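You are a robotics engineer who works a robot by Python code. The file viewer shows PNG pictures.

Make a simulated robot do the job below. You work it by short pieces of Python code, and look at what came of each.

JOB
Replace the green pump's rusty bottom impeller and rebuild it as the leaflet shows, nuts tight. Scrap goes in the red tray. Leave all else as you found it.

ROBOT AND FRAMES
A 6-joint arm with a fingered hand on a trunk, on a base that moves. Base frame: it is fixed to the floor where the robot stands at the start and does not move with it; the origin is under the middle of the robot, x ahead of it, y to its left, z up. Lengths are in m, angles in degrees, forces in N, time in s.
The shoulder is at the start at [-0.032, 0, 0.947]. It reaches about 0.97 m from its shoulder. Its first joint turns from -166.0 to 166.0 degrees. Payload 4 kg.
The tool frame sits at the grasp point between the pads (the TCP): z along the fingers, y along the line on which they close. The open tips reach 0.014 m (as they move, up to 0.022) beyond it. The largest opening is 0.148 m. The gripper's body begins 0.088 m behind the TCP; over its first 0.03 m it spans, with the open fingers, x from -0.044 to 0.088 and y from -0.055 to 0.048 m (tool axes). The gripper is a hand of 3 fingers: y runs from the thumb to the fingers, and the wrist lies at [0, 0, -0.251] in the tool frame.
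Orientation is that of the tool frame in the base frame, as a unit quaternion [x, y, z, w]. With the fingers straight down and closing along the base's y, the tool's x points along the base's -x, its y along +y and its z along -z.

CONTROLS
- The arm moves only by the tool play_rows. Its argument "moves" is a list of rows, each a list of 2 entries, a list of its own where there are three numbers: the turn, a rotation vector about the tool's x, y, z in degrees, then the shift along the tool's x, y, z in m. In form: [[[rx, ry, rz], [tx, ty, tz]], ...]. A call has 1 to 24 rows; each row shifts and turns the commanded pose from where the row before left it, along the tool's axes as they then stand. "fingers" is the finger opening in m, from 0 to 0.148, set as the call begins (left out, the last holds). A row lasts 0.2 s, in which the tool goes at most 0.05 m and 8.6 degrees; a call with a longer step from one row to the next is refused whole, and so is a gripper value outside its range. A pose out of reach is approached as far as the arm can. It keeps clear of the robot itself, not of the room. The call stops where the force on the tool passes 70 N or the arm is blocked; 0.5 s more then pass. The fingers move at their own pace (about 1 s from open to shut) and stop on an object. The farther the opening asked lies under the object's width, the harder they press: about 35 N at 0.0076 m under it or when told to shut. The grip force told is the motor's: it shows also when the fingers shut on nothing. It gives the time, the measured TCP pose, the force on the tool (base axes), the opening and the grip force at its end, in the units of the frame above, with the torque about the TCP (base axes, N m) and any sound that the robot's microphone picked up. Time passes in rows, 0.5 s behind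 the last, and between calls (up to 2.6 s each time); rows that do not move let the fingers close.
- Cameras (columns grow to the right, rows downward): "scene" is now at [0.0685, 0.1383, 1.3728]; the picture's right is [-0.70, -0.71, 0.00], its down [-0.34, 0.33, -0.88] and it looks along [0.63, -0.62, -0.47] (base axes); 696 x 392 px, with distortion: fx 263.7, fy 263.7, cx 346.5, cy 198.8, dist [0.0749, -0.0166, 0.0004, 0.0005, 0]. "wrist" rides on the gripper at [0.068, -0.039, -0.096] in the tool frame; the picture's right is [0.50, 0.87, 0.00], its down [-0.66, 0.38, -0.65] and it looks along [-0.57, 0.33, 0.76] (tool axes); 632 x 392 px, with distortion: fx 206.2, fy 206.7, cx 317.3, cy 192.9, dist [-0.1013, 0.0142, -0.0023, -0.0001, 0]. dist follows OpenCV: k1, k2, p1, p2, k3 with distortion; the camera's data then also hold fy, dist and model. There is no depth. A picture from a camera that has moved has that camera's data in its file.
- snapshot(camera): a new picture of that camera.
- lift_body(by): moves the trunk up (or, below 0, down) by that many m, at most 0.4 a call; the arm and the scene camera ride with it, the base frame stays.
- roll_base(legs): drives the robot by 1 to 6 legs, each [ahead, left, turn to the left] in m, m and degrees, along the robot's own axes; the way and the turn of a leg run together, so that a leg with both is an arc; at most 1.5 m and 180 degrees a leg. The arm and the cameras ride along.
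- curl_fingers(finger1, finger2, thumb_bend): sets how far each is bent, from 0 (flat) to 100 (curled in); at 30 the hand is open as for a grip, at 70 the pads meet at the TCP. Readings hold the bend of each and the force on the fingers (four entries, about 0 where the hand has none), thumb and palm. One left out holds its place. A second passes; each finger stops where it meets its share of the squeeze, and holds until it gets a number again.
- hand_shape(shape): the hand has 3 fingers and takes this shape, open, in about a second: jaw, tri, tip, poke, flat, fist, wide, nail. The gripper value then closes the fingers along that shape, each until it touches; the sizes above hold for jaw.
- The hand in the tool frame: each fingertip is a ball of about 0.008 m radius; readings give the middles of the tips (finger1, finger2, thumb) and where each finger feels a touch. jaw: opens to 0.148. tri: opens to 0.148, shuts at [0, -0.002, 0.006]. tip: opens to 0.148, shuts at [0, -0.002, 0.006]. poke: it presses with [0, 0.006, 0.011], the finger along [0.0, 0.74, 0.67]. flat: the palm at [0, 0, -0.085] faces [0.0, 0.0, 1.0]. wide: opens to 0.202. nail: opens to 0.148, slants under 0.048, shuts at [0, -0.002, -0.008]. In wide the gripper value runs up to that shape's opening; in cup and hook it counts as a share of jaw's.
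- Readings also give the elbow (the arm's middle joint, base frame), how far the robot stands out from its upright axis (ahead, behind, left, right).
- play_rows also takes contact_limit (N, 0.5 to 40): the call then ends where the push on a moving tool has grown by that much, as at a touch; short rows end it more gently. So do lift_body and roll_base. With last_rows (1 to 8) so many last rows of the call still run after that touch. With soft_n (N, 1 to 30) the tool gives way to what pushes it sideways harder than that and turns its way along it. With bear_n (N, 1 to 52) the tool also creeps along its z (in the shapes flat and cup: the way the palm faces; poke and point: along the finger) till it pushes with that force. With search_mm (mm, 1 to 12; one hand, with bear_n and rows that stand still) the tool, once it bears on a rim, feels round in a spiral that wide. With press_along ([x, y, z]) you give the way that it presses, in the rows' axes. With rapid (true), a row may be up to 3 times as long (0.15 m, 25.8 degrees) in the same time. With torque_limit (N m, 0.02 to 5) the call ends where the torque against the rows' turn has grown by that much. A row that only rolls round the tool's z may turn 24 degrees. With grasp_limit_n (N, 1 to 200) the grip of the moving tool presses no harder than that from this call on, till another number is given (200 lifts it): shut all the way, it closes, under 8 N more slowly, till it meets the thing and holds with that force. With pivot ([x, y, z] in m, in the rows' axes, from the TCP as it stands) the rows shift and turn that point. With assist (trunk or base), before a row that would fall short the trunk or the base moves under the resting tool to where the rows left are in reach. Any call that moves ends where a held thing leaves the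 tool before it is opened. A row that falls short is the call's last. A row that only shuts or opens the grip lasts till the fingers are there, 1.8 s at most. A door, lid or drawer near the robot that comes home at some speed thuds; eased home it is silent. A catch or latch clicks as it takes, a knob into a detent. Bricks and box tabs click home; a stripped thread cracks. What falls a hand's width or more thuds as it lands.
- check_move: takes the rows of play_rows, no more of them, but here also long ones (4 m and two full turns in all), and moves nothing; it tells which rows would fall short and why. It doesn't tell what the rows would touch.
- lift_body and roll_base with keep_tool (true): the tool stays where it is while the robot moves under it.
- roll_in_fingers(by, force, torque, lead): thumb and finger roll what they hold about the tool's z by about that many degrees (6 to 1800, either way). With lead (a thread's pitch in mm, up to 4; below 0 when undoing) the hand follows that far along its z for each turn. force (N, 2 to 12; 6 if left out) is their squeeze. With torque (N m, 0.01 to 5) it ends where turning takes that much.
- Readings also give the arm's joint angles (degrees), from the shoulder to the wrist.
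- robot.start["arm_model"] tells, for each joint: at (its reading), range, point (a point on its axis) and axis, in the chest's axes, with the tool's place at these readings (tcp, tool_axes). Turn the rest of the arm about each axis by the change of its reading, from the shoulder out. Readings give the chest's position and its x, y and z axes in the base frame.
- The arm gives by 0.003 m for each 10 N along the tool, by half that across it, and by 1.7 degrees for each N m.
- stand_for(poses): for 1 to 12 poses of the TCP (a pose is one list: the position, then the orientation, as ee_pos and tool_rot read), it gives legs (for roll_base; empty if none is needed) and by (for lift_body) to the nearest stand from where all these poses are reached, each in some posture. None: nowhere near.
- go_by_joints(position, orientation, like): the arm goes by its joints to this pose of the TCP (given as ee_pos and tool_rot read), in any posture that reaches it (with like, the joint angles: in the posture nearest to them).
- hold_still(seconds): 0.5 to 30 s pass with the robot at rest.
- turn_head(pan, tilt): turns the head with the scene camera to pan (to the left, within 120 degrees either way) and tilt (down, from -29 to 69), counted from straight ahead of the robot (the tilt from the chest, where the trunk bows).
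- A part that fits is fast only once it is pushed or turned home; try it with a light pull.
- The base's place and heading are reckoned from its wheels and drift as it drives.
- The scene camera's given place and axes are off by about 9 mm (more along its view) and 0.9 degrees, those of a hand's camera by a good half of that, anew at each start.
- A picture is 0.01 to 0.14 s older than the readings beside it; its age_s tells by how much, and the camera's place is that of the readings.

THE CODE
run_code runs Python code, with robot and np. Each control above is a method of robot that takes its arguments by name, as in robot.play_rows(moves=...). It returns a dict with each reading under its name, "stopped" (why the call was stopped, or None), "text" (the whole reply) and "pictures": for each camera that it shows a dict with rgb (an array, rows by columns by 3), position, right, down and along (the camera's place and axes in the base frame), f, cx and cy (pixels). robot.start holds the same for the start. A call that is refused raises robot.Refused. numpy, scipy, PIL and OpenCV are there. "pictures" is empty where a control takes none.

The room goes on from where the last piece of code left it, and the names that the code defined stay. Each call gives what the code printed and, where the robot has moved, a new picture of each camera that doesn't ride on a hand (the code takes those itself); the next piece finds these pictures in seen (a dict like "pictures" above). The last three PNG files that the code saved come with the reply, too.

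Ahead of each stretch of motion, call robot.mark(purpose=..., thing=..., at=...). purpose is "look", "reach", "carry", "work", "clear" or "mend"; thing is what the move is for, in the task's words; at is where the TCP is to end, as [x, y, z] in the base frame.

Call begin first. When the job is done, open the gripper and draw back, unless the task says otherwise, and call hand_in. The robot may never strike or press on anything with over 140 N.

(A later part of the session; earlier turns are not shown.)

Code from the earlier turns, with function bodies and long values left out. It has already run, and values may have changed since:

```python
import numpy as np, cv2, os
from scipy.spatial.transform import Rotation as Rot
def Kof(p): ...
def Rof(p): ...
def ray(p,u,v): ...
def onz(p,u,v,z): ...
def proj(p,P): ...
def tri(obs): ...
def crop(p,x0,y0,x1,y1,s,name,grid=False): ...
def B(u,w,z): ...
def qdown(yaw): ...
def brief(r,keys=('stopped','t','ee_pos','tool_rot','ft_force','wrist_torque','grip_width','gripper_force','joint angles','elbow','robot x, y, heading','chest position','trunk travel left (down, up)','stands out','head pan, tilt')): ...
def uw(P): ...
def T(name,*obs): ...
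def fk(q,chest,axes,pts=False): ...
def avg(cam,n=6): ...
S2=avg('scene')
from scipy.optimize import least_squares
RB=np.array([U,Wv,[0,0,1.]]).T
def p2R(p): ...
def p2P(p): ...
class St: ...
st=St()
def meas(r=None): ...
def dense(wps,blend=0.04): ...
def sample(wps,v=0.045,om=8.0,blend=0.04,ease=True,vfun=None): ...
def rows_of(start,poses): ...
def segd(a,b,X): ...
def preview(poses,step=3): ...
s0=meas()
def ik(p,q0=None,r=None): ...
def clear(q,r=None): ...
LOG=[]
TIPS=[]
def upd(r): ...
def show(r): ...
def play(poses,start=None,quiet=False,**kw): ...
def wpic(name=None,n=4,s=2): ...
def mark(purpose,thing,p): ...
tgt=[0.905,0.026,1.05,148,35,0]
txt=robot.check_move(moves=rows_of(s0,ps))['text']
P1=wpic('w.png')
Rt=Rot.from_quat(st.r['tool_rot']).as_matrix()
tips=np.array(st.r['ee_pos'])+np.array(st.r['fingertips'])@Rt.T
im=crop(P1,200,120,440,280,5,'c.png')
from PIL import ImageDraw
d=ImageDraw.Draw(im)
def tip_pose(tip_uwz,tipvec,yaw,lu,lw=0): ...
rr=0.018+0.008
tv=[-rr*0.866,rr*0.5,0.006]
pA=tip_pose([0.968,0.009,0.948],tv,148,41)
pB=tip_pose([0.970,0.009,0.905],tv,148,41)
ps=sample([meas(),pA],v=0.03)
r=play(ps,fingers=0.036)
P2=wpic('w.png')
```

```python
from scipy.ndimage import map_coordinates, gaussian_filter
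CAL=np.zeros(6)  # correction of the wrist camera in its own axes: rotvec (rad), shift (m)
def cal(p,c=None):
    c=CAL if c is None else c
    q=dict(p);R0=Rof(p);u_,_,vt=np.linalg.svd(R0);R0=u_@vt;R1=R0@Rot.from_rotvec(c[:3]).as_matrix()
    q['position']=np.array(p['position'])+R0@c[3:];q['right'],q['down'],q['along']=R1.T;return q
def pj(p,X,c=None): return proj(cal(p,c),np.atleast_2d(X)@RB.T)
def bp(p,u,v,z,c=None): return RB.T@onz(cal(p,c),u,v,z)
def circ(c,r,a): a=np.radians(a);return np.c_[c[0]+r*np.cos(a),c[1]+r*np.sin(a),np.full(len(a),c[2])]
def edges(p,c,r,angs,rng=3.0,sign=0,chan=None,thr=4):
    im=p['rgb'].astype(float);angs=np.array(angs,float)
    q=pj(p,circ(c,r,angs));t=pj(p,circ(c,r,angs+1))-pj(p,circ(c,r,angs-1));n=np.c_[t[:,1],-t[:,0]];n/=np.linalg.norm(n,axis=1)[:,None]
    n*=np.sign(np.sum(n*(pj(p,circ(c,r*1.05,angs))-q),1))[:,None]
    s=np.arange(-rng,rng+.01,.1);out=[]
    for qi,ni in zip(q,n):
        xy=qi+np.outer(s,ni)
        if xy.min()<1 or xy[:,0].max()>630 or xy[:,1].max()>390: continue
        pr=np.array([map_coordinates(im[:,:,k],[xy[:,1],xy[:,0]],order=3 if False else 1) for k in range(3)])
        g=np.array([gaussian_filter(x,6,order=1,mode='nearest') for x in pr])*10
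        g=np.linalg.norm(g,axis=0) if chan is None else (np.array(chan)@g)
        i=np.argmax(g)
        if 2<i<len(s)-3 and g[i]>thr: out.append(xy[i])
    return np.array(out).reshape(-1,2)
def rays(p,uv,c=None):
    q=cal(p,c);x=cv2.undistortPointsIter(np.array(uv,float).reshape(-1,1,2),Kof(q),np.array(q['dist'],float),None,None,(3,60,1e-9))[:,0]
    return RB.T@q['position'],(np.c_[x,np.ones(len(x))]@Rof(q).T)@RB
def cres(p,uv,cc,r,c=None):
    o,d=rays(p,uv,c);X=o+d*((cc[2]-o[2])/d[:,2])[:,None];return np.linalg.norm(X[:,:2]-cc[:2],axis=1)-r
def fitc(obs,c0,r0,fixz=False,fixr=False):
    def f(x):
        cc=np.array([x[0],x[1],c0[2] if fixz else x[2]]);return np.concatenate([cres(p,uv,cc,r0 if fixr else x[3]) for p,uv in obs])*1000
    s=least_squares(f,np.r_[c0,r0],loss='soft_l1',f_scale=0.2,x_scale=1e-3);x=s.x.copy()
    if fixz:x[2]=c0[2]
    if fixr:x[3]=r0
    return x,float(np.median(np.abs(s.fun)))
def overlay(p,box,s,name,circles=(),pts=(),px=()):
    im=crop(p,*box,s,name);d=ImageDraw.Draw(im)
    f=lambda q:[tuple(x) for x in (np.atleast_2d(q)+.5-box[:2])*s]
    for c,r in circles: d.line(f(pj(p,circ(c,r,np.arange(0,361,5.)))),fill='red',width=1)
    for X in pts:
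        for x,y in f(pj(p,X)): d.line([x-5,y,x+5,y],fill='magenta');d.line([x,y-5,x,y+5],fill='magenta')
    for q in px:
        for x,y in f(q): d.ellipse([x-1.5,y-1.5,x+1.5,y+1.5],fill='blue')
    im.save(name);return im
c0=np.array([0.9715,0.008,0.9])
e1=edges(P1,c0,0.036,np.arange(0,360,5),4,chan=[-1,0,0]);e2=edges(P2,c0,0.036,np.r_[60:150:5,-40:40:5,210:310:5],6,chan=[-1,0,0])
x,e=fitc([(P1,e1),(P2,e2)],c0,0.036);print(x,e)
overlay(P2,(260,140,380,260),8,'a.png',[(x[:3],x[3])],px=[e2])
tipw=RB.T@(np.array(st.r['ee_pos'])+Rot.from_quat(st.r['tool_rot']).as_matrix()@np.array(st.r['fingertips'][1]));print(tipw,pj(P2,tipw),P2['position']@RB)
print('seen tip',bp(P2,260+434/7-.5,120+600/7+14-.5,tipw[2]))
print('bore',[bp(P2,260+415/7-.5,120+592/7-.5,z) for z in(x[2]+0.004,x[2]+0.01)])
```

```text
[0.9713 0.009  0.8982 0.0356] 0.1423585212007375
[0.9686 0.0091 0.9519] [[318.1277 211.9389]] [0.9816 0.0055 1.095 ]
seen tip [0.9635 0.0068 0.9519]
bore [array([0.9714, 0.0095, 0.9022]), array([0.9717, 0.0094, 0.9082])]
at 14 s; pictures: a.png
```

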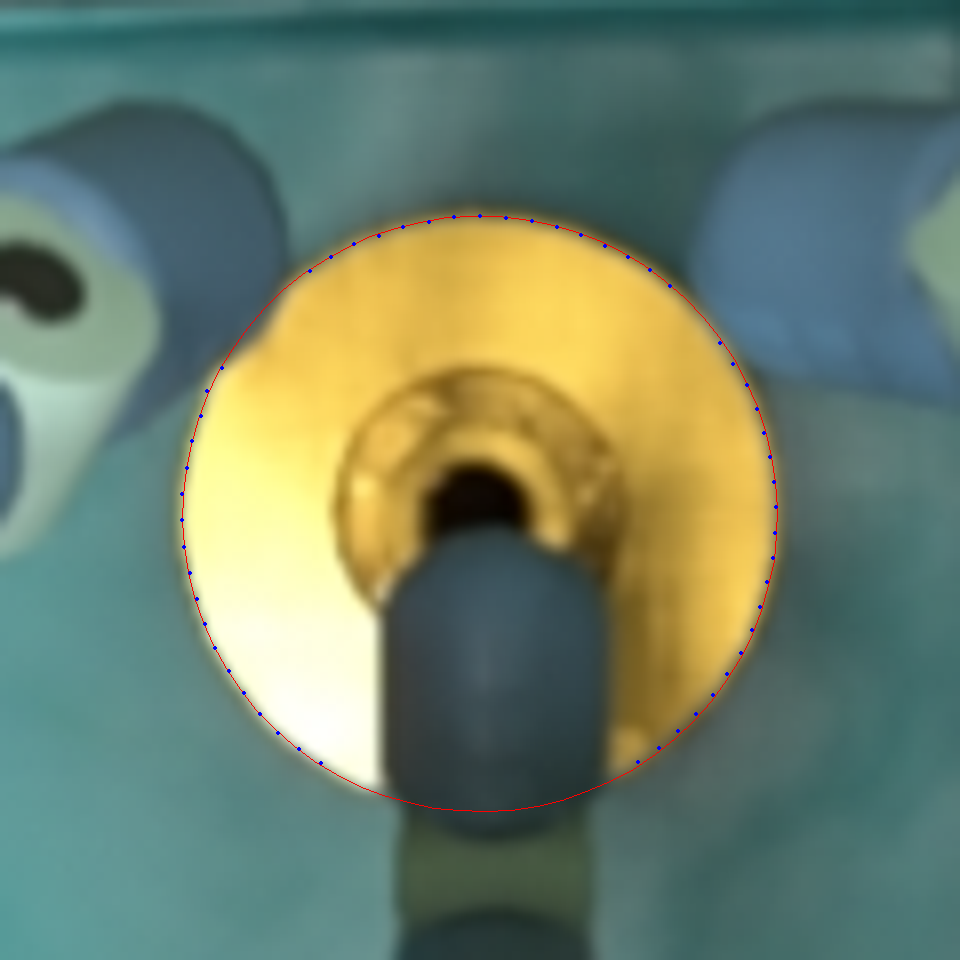

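```python
tv=np.array(st.r['fingertips'][1])
def tipnow(i=1): return RB.T@(np.array(st.r['ee_pos'])+Rot.from_quat(st.r['tool_rot']).as_matrix()@np.array(st.r['fingertips'][i]))
pA=tip_pose([0.975,0.0115,0.93],tv,148,41.5);pB=tip_pose([0.975,0.0115,0.897],tv,148,41.5)
ps=list(sample([meas(),pA],v=0.012,ease=False))+list(sample([pA,pB],v=0.003,ease=False))
print(robot.check_move(moves=rows_of(meas(),ps))['text'])
mark('reach','new impeller',pB)
r=play(ps,contact_limit=3);print(r['fingertips'],tipnow())
P3=wpic('w.png');crop(P3,260,140,400,280,7,'a.png')
```

```text
every row is in reach
fingertips at the last pose, as now bent (base frame): [[0.931, -0.376, 0.919], [0.913, -0.344, 0.894], [0.948, -0.335, 0.92]]
stop: stopped in row 10: the force on the tool changed by as much as was asked; the commanded pose now lies on the row's line, as far along as the tool got t 16.7 pose [0.9909 0.0103 0.9317] [147.7  41.9  -0.2] F [ 0.8 -0.4  1.5] M [-0.01  0.05  0.01] w 0.0364 gf 0.1 bend [61.0, 61.0, 60.0] ff [0.0, 1.9, 0.0, 0.1, 0.0, 0.0] q [6.7, 64.4, 0.0, 46.9, 14.3, 21.9, 103.8]
    touch: [-, [-0.0316, 0.0177, 0.0053], -] | joints allow a turn about the tool's z of: [70.0, -270.0] | stopped in row 10: the force on the tool changed by as much as was asked; the commanded pose now lies on the row's line, as far along as the tool got
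[[0.0223, 0.0131, 0.0059], [-0.0214, 0.0123, 0.0049], [0.0002, -0.0256, 0.0058]] [0.9758 0.0113 0.9116]
at 17 s; pictures: scene, w.png, a.png
```

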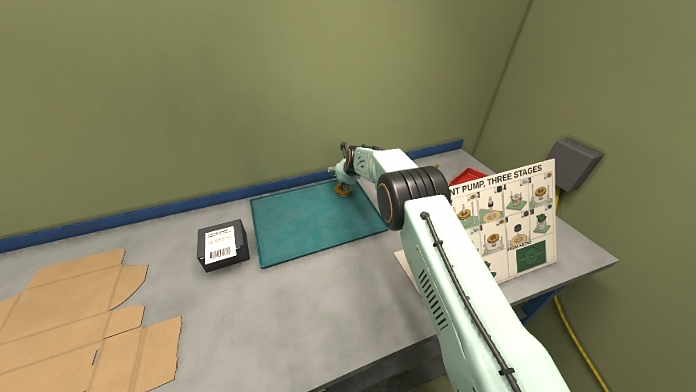

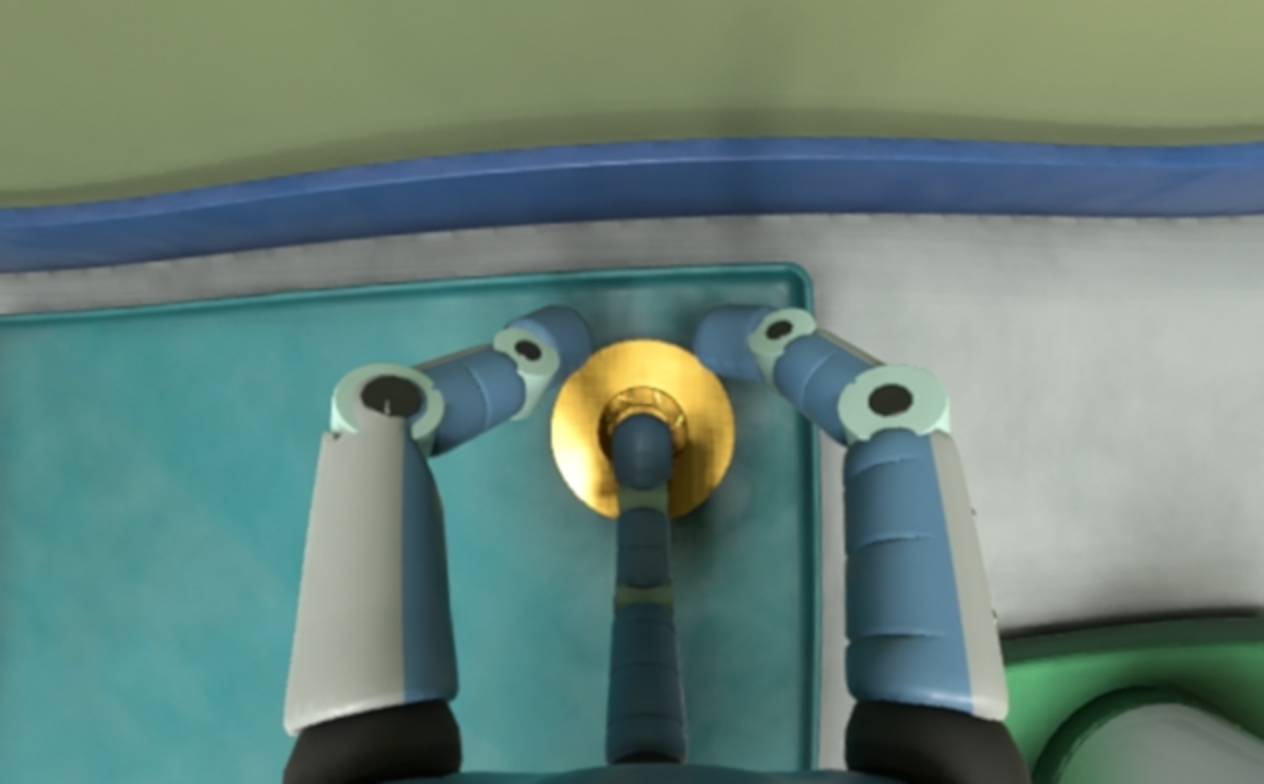

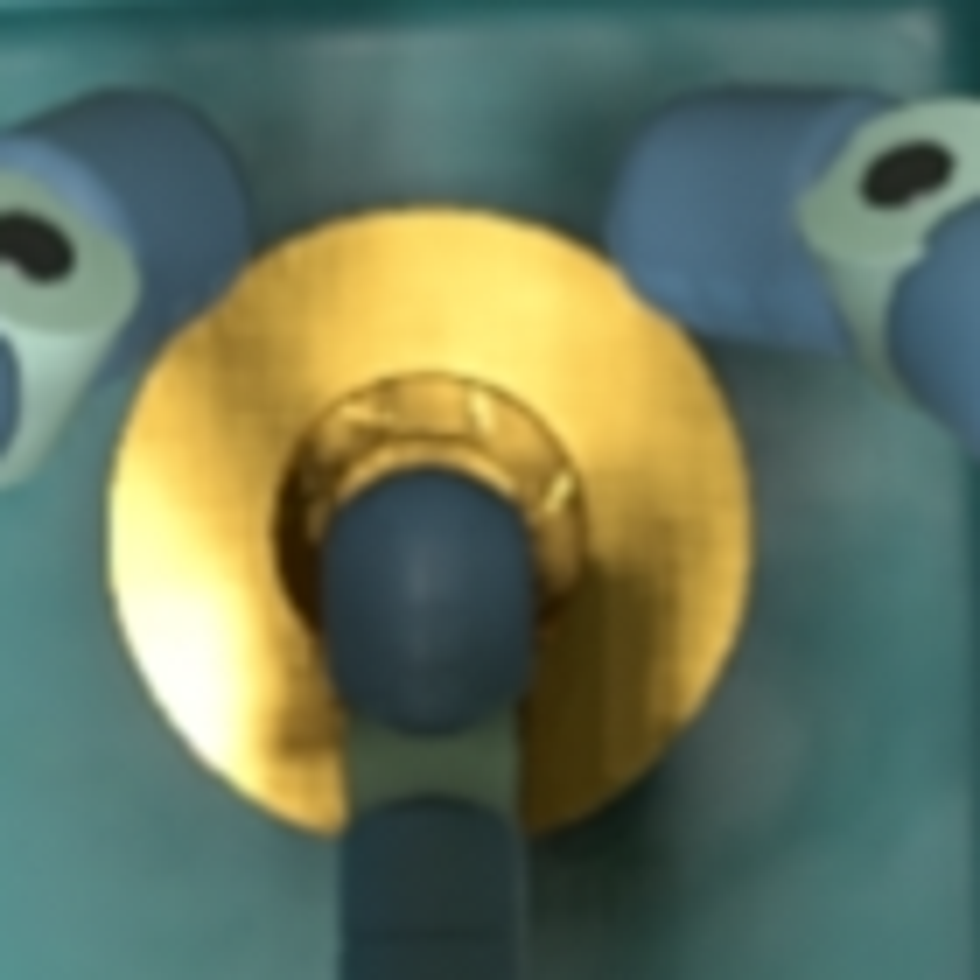

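```python
tv=np.array([-0.0211,0.0124,0.0059])
t0=tipnow()
pA=tip_pose([0.974,0.0115,0.9085],tv,148,41.5);pB=tip_pose([0.93,0.015,0.9085],tv,148,38)
ps=[pA]+list(sample([pA,pB],v=0.008))
mark('work','new impeller',pB)
r=play(ps);print(r['fingertips'],tipnow())
P4=wpic('w.png');crop(P4,260,140,400,280,7,'a.png')
```

```text
stop: None t 18.8 pose [0.946  0.0133 0.9312] [148.2  38.1  -0.2] F [ 2.4 -0.6  6.7] M [-0.    0.09  0.01] w 0.0365 gf 0.0 bend [61.0, 61.0, 60.0] ff [0.0, 7.5, 0.1, 0.1, 0.0, 0.0] q [6.7, 56.8, 0.0, 61.2, 15.3, 18.8, 101.9]
    touch: [-, [-0.0282, 0.016, 0.0094], -] | joints allow a turn about the tool's z of: [70.0, -270.0]
[[0.0223, 0.0131, 0.0059], [-0.0216, 0.0122, 0.0057], [0.0002, -0.0256, 0.0058]] [0.93   0.0143 0.9114]
at 19 s; pictures: scene, w.png, a.png
```

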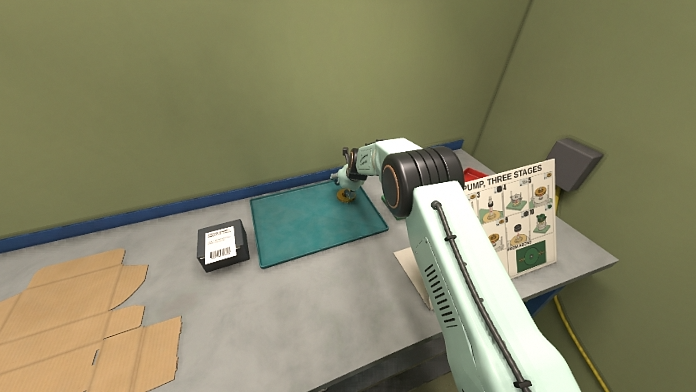

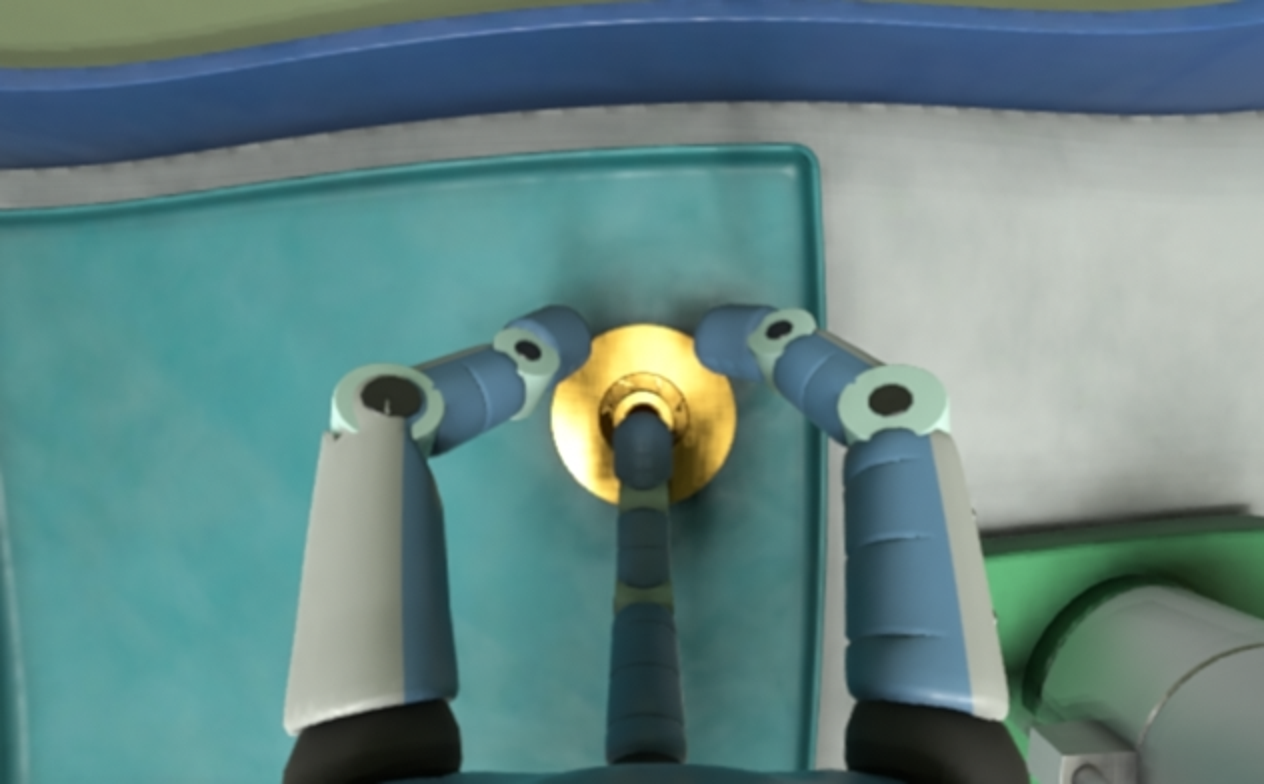

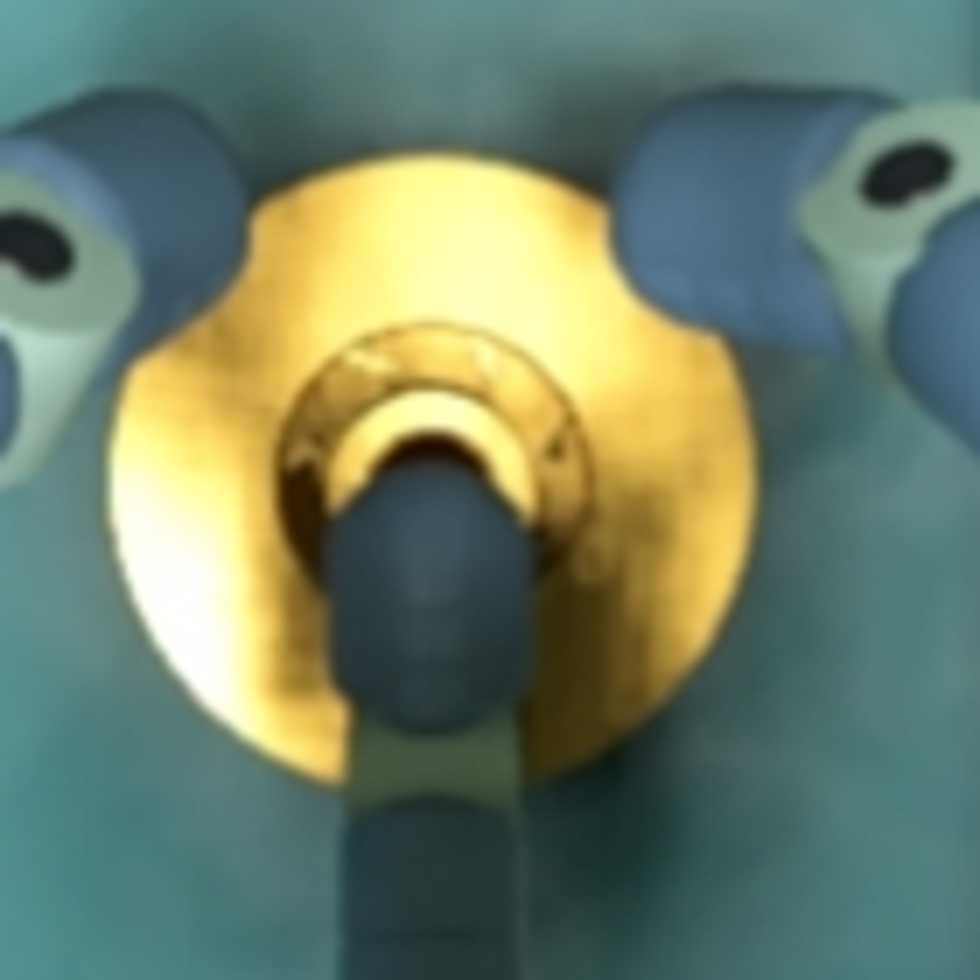

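```python
s=st.cmd.copy()
mid=tip_pose([0.86,0.018,0.9088],tv,148,29);pB=tip_pose([0.79,0.02,0.9088],tv,148,20)
ps=sample([s,mid,pB],v=0.012);preview(ps,4)
mark('work','new impeller',pB)
r=play(ps,s);print(r['fingertips'],tipnow())
P5=wpic('w.png')
```

```text
0 [  0.94    0.015   0.928 148.     37.248   0.   ] [  7.  56.   0.  62.  16.  19. 102.] 0.0 [0.195, 0.116, 0.207]
4 [  0.895   0.017   0.926 148.     31.229   0.   ] [  7.  51.   0.  70.  12.  22. 104.] 0.0 [0.225, 0.12, 0.184]
8 [  0.85    0.018   0.925 148.     25.233   0.   ] [  7.  47.   0.  77.   9.  25. 107.] 0.0 [0.25, 0.119, 0.164]
12 [  0.811   0.019   0.923 148.     20.      0.   ] [  7.  44.   0.  82.   7.  28. 109.] 0.0 [0.27, 0.116, 0.147]
stop: None t 21.9 pose [0.8116 0.0197 0.925 ] [147.9  19.9  -0.5] F [ 2.6 -0.2  6.4] M [0.02 0.16 0.05] w 0.0362 gf 0.0 bend [61.0, 59.0, 60.0] ff [0.0, 6.9, 0.1, 0.1, 0.0, 0.0] q [7.0, 44.1, 0.0, 82.0, 6.2, 28.5, 109.4]
    touch: [-, [-0.0315, 0.0174, 0.0094], -] | joints allow a turn about the tool's z of: [60.0, -280.0]
[[0.0223, 0.0131, 0.0059], [-0.0232, 0.0136, 0.007], [0.0002, -0.0256, 0.0058]] [0.7887 0.0204 0.9093]
at 22 s; pictures: scene, w.png
```

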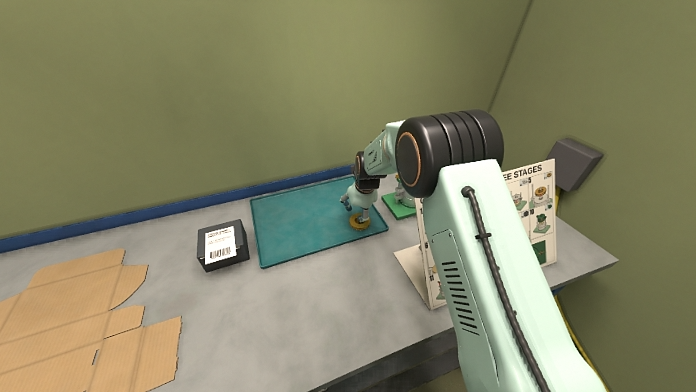

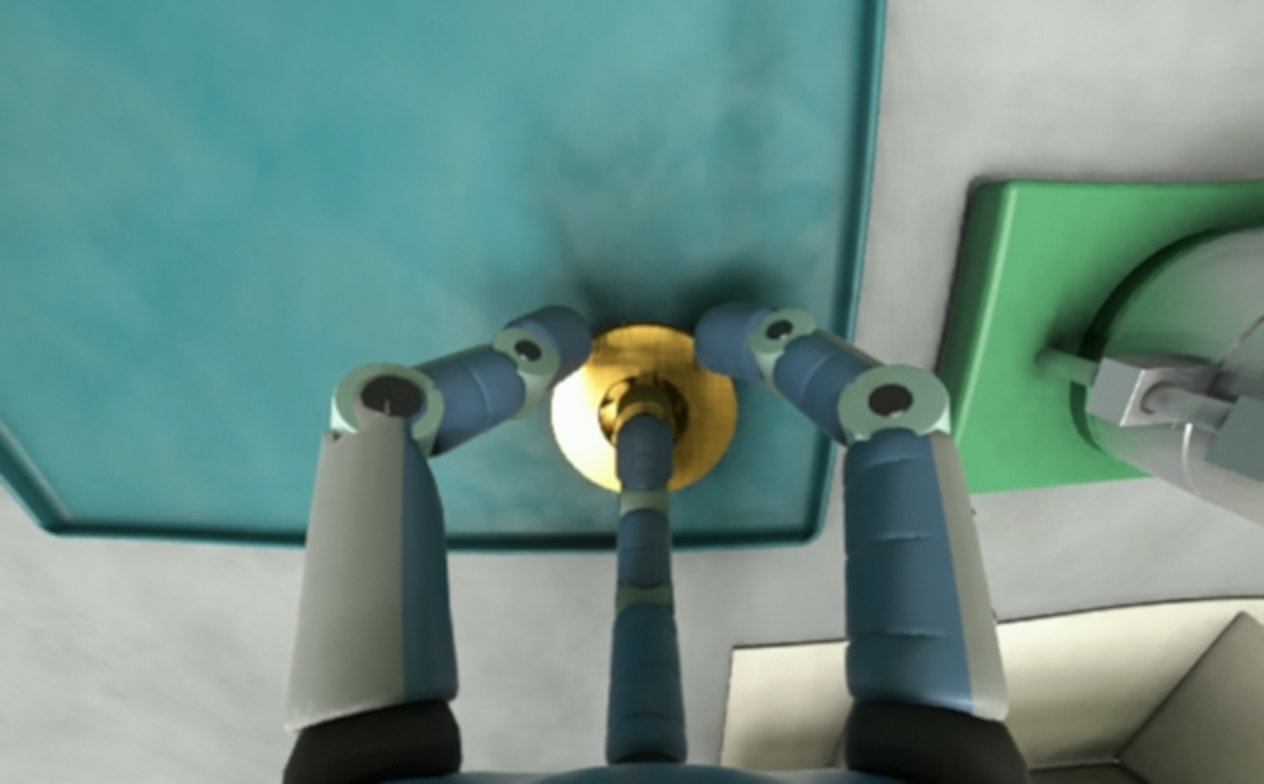

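```python
T('red rear-left',(S2,899,366),(P1,1144,438))
s=st.cmd.copy()
pB=np.array([0.775,0.05,1.105,150,0,0.])
ps=sample([s,s+[0,0,0.05,0,0,0],pB],v=0.04,blend=0.03);preview(ps,2)
mark('clear','new impeller',pB)
r=play(ps,s,fingers=0.05)
P6=wpic()
mark('reach','wing nut',pB+[0.012,-0.23,0,0,0,0])
r=upd(robot.roll_base(legs=[[0.014,-0.23,0]]));show(r);print(r['robot x, y, heading'])
P7=wpic('w.png')
```

```text
red rear-left [ 0.6374 -0.6585  0.8976] uw [ 0.8329 -0.3823  0.8976] [0.0055, 0.0055]
0 [  0.811   0.019   0.942 148.     20.      0.   ] [  7.  42.   0.  82.   7.  30. 109.] 0.0 [0.281, 0.125, 0.149]
2 [  0.799   0.029   1.016 148.648  13.521   0.   ] [  6.  38.   0.  75.   3.  47. 113.] 0.0 [0.309, 0.184, 0.185]
4 [  0.78    0.046   1.087 149.73    2.704   0.   ] [  4.  38.   0.  61.   1.  72. 115.] 0.0 [0.308, 0.244, 0.204]
5 [  0.775   0.05    1.105 150.      0.      0.   ] [  4.  39.   0.  56.   0.  79. 115.] 0.0 [0.304, 0.256, 0.204]
stop: None t 23.8 pose [0.7768 0.0487 1.1053] [150.1  -0.   -0.2] F [-0.5  0.2  0. ] M [0.   0.   0.01] w 0.0505 gf 0.0 bend [56.0, 56.0, 56.0] ff [0.0, 0.1, 0.0, 0.0, 0.1, 0.0] q [3.9, 39.4, 0.0, 56.2, 0.2, 78.5, 115.2]
    joints allow a turn about the tool's z of: [50.0, -280.0]
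stop: None t 26.5 pose [ 0.7865 -0.1782  1.1052] [150.2  -0.   -0.2] F [ 0.5 -0.5 -0.4] M [ 0.01  0.   -0.01] w 0.0505 gf 0.0 bend [56.0, 56.0, 56.0] ff [0.0, 0.1, 0.0, 0.0, 0.0, 0.0] q [3.9, 39.4, 0.0, 56.2, 0.2, 78.4, 115.1]
[0.11, -0.1797, -21.8]
at 26 s; pictures: scene, w.png
```

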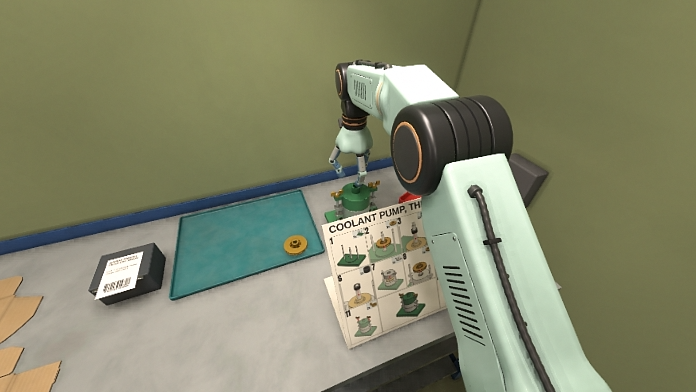

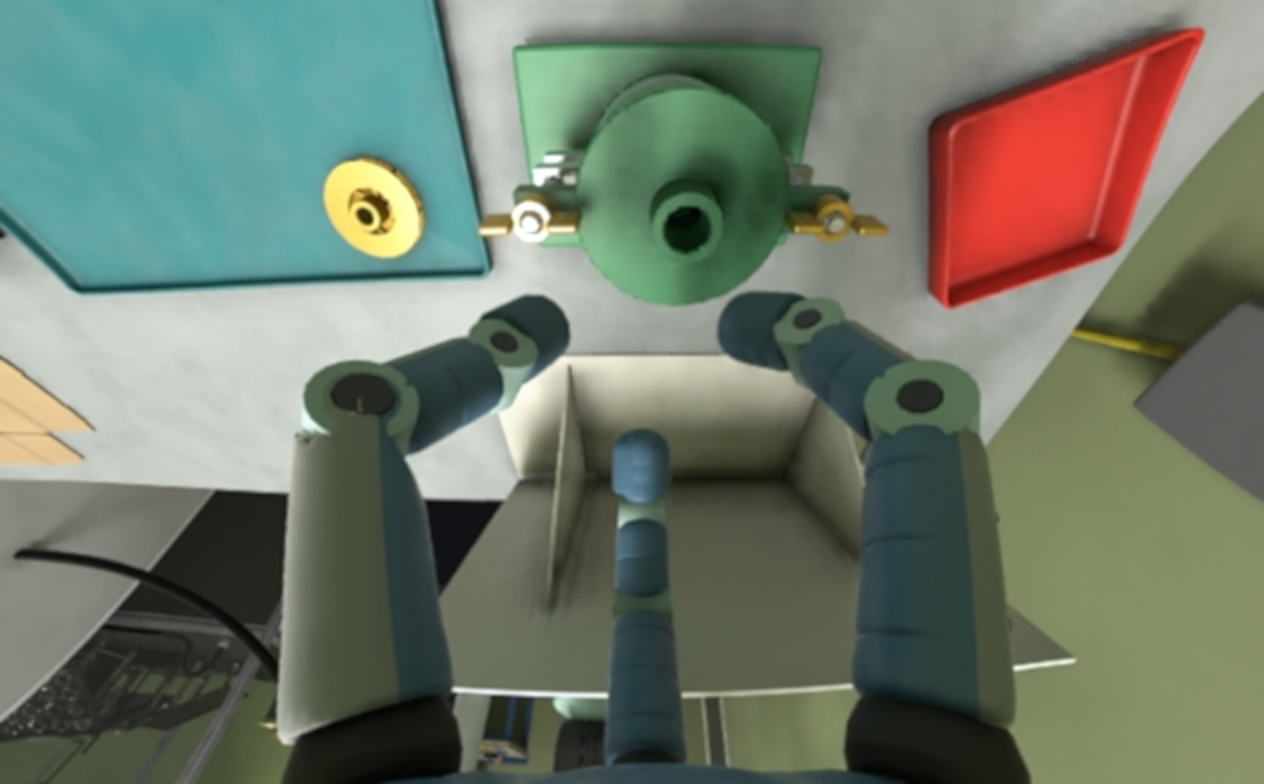

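```python
P7=wpic(n=10)
crop(P7,230,20,455,160,6,'a.png')
crop(P6,0,0,632,392,2,'b.png')
S3=avg('scene');crop(S3,310,130,400,230,10,'c.png')
```

```text
at 26 s; pictures: a.png, b.png, c.png
```

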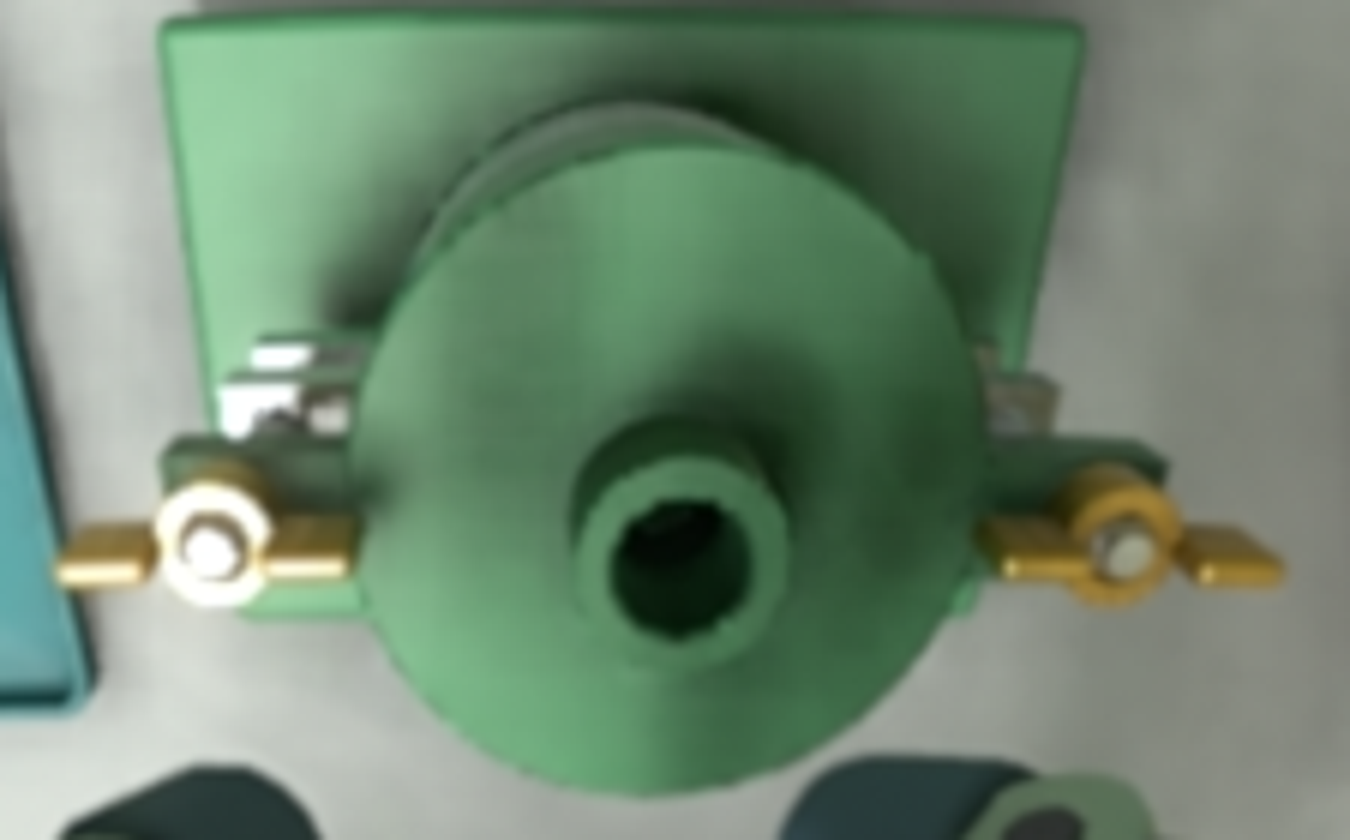

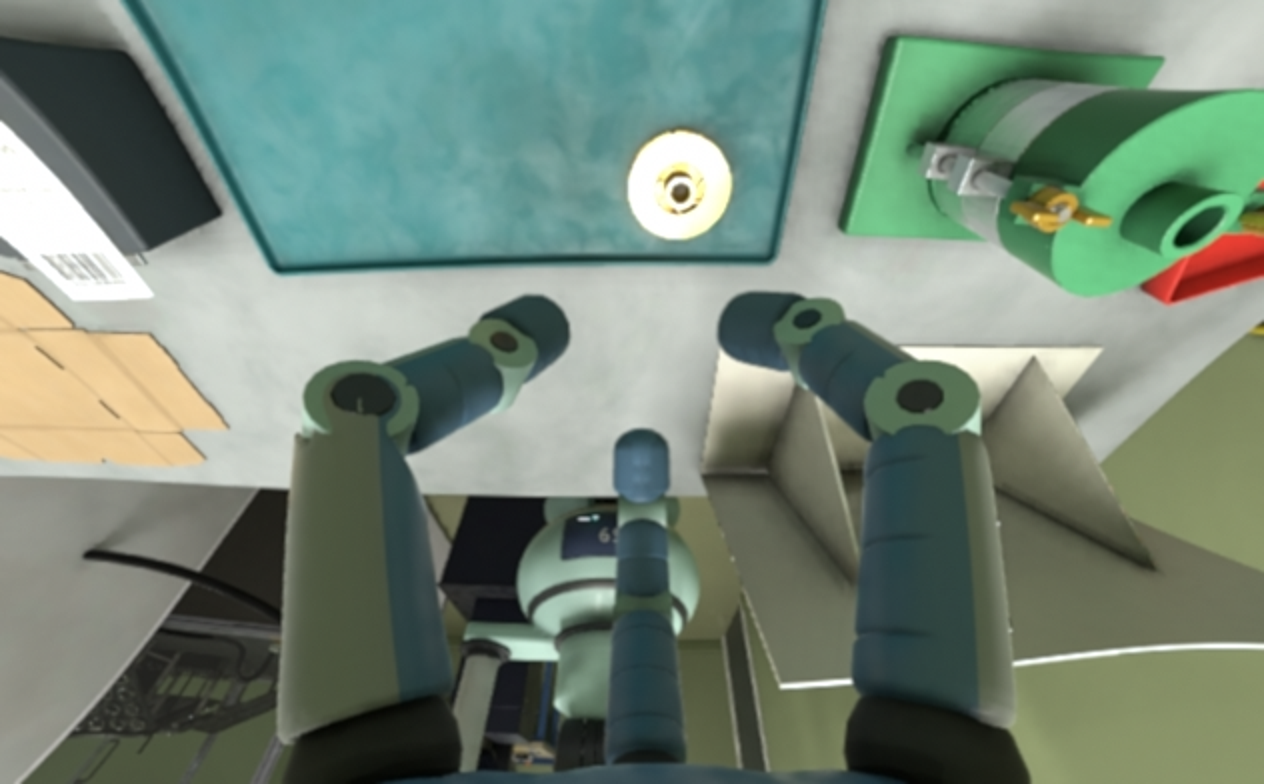

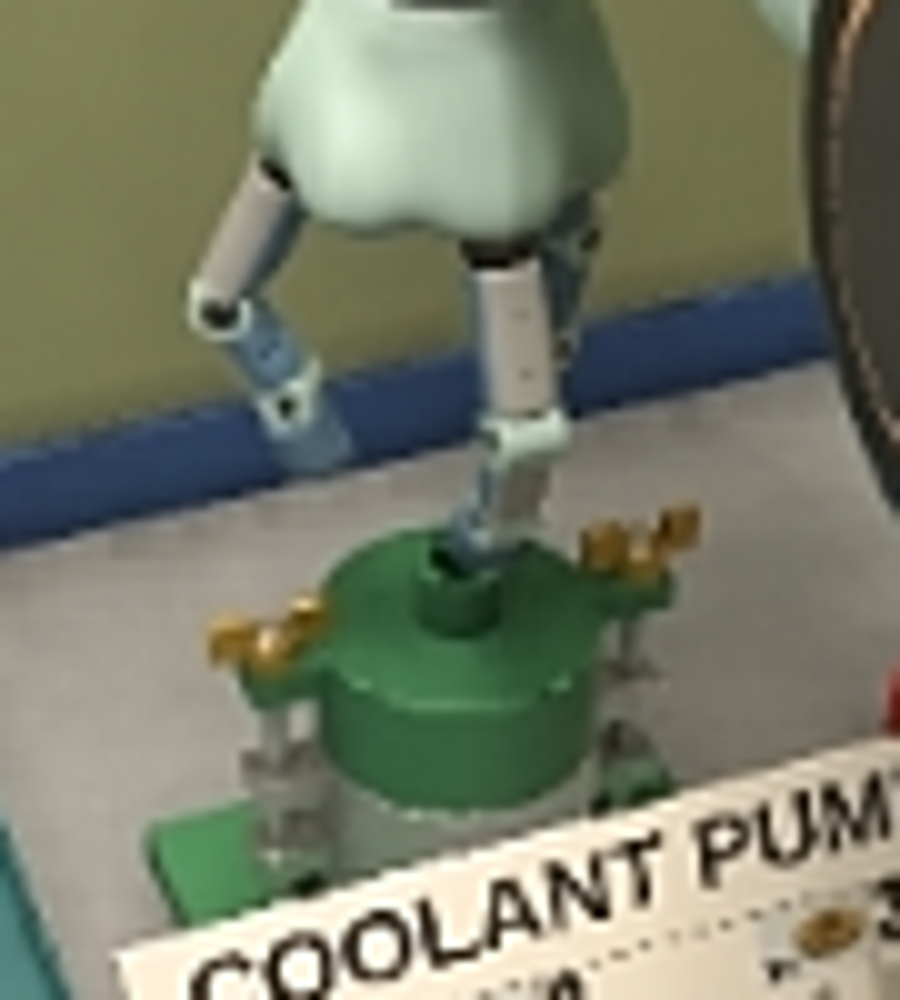

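```python
def tri2(obs,c=None):
    X,e=tri([(cal(p,c),u,v) for p,u,v in obs]);return RB.T@X,e
def px(box,s,x,y): return (box[0]+x/s-.5,box[1]+y/s-.5)
b7=(230,20);b1=(490,200)
print('rodA',tri2([(P7,*px(b7,6,210,548)),(P6,1066/2-.5,213/2-.5),(P1,*px(b1,7,203,712))]))
print('rodA 1,6',tri2([(P6,1066/2-.5,213/2-.5),(P1,*px(b1,7,203,712))]))
print('boss',tri2([(P7,*px(b7,6,682,565)),(P6,1201/2-.5,226/2-.5),(P1,*px(b1,7,753,700))]))
print('boss 1,6',tri2([(P6,1201/2-.5,226/2-.5),(P1,*px(b1,7,753,700))]))
print('b2 1,6',tri2([(P6,845/2-.5,232/2-.5),(P1,830/2-.5,574/2-.5)]))
print('b1',tri2([(P6,897/2-.5,38/2-.5),(P7,*px(b7,6,168,30))]))
crop(P6,450,50,632,160,7,'a.png')
crop(P5,460,80,632,290,5,'b.png')
```

```text
rodA (array([ 0.8095, -0.1358,  1.0363]), [0.0017, 0.0015, 0.0027])
rodA 1,6 (array([ 0.8124, -0.1275,  1.0436]), [0.0012, 0.0012])
boss (array([ 0.8101, -0.1981,  1.0447]), [0.0017, 0.0011, 0.0025])
boss 1,6 (array([ 0.8123, -0.1886,  1.0505]), [0.001, 0.001])
b2 1,6 (array([ 0.7524, -0.1034,  0.9118]), [0.0003, 0.0003])
b1 (array([ 0.8693, -0.1083,  0.8999]), [0.0, 0.0])
at 26 s; pictures: a.png, b.png
```

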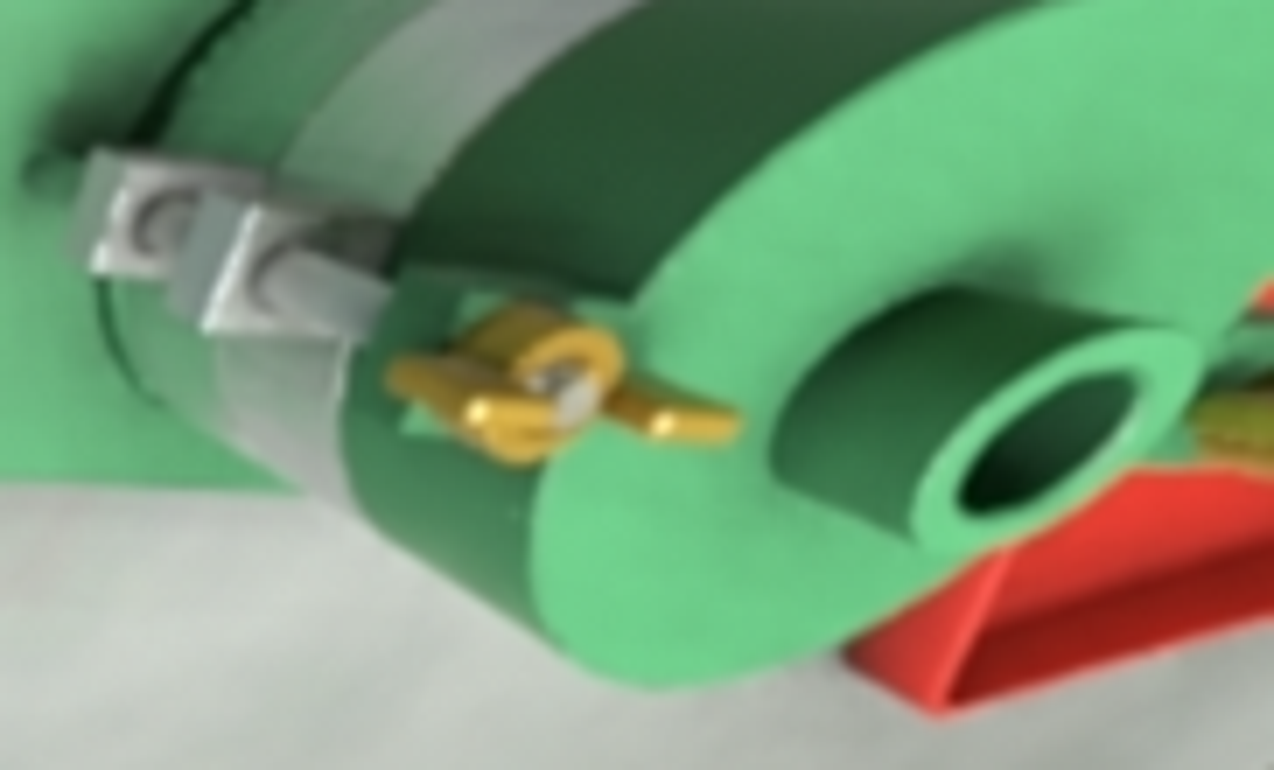

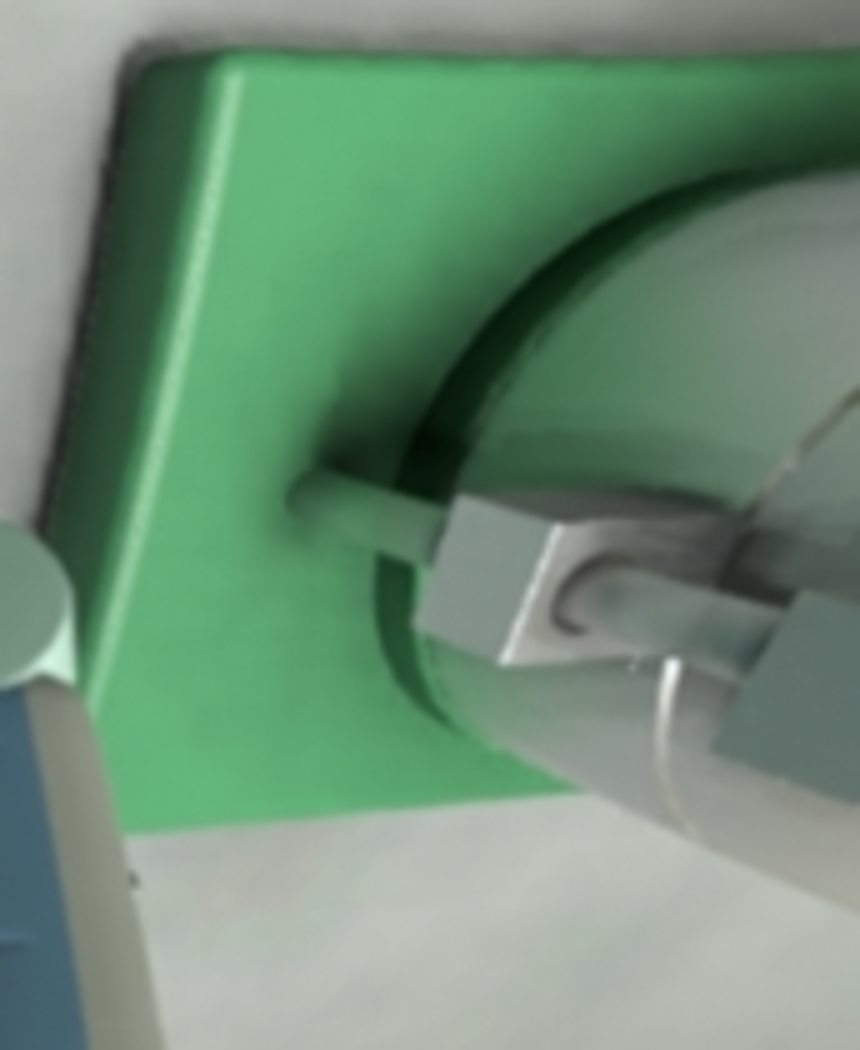

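```python
CAL=np.array([0,0,0,-0.0025,-0.0025,0])
for z in (1.03,1.035,1.04): print(bp(P7,*px(b7,6,210,548),z),bp(P7,*px(b7,6,1128,552),z),bp(P7,*px(b7,6,682,565),z+0.008))
pA=np.array([0.811,-0.136,1.075,150,0,0.])
s=meas();ps=sample([s,pA],v=0.025)
mark('reach','wing nut',pA)
r=play(ps,s,fingers=0.042);print(r['fingertips'])
P8=wpic('w.png',n=8);crop(P8,270,100,450,230,7,'a.png')
```

```text
[ 0.8114 -0.133   1.03  ] [ 0.8126 -0.2605  1.03  ] [ 0.8118 -0.1968  1.038 ]
[ 0.8131 -0.1342  1.035 ] [ 0.8142 -0.258   1.035 ] [ 0.8136 -0.1961  1.043 ]
[ 0.8148 -0.1355  1.04  ] [ 0.8159 -0.2555  1.04  ] [ 0.8154 -0.1955  1.048 ]
stop: None t 27.7 pose [ 0.8117 -0.1371  1.0747] [150.2  -0.   -0.2] F [ 0.4  0.1 -0.3] M [ 0.06 -0.01  0.01] w 0.0407 gf 0.0 bend [59.0, 59.0, 59.0] ff [0.0, 0.1, 0.0, 0.0, 0.0, 0.0] q [-0.1, 45.4, 0.0, 50.1, -0.2, 78.7, 119.2]
    joints allow a turn about the tool's z of: [50.0, -290.0]
[[0.0255, 0.0142, 0.0058], [-0.0264, 0.0136, 0.0054], [-0.0002, -0.0289, 0.0058]]
at 28 s; pictures: scene, w.png, a.png
```

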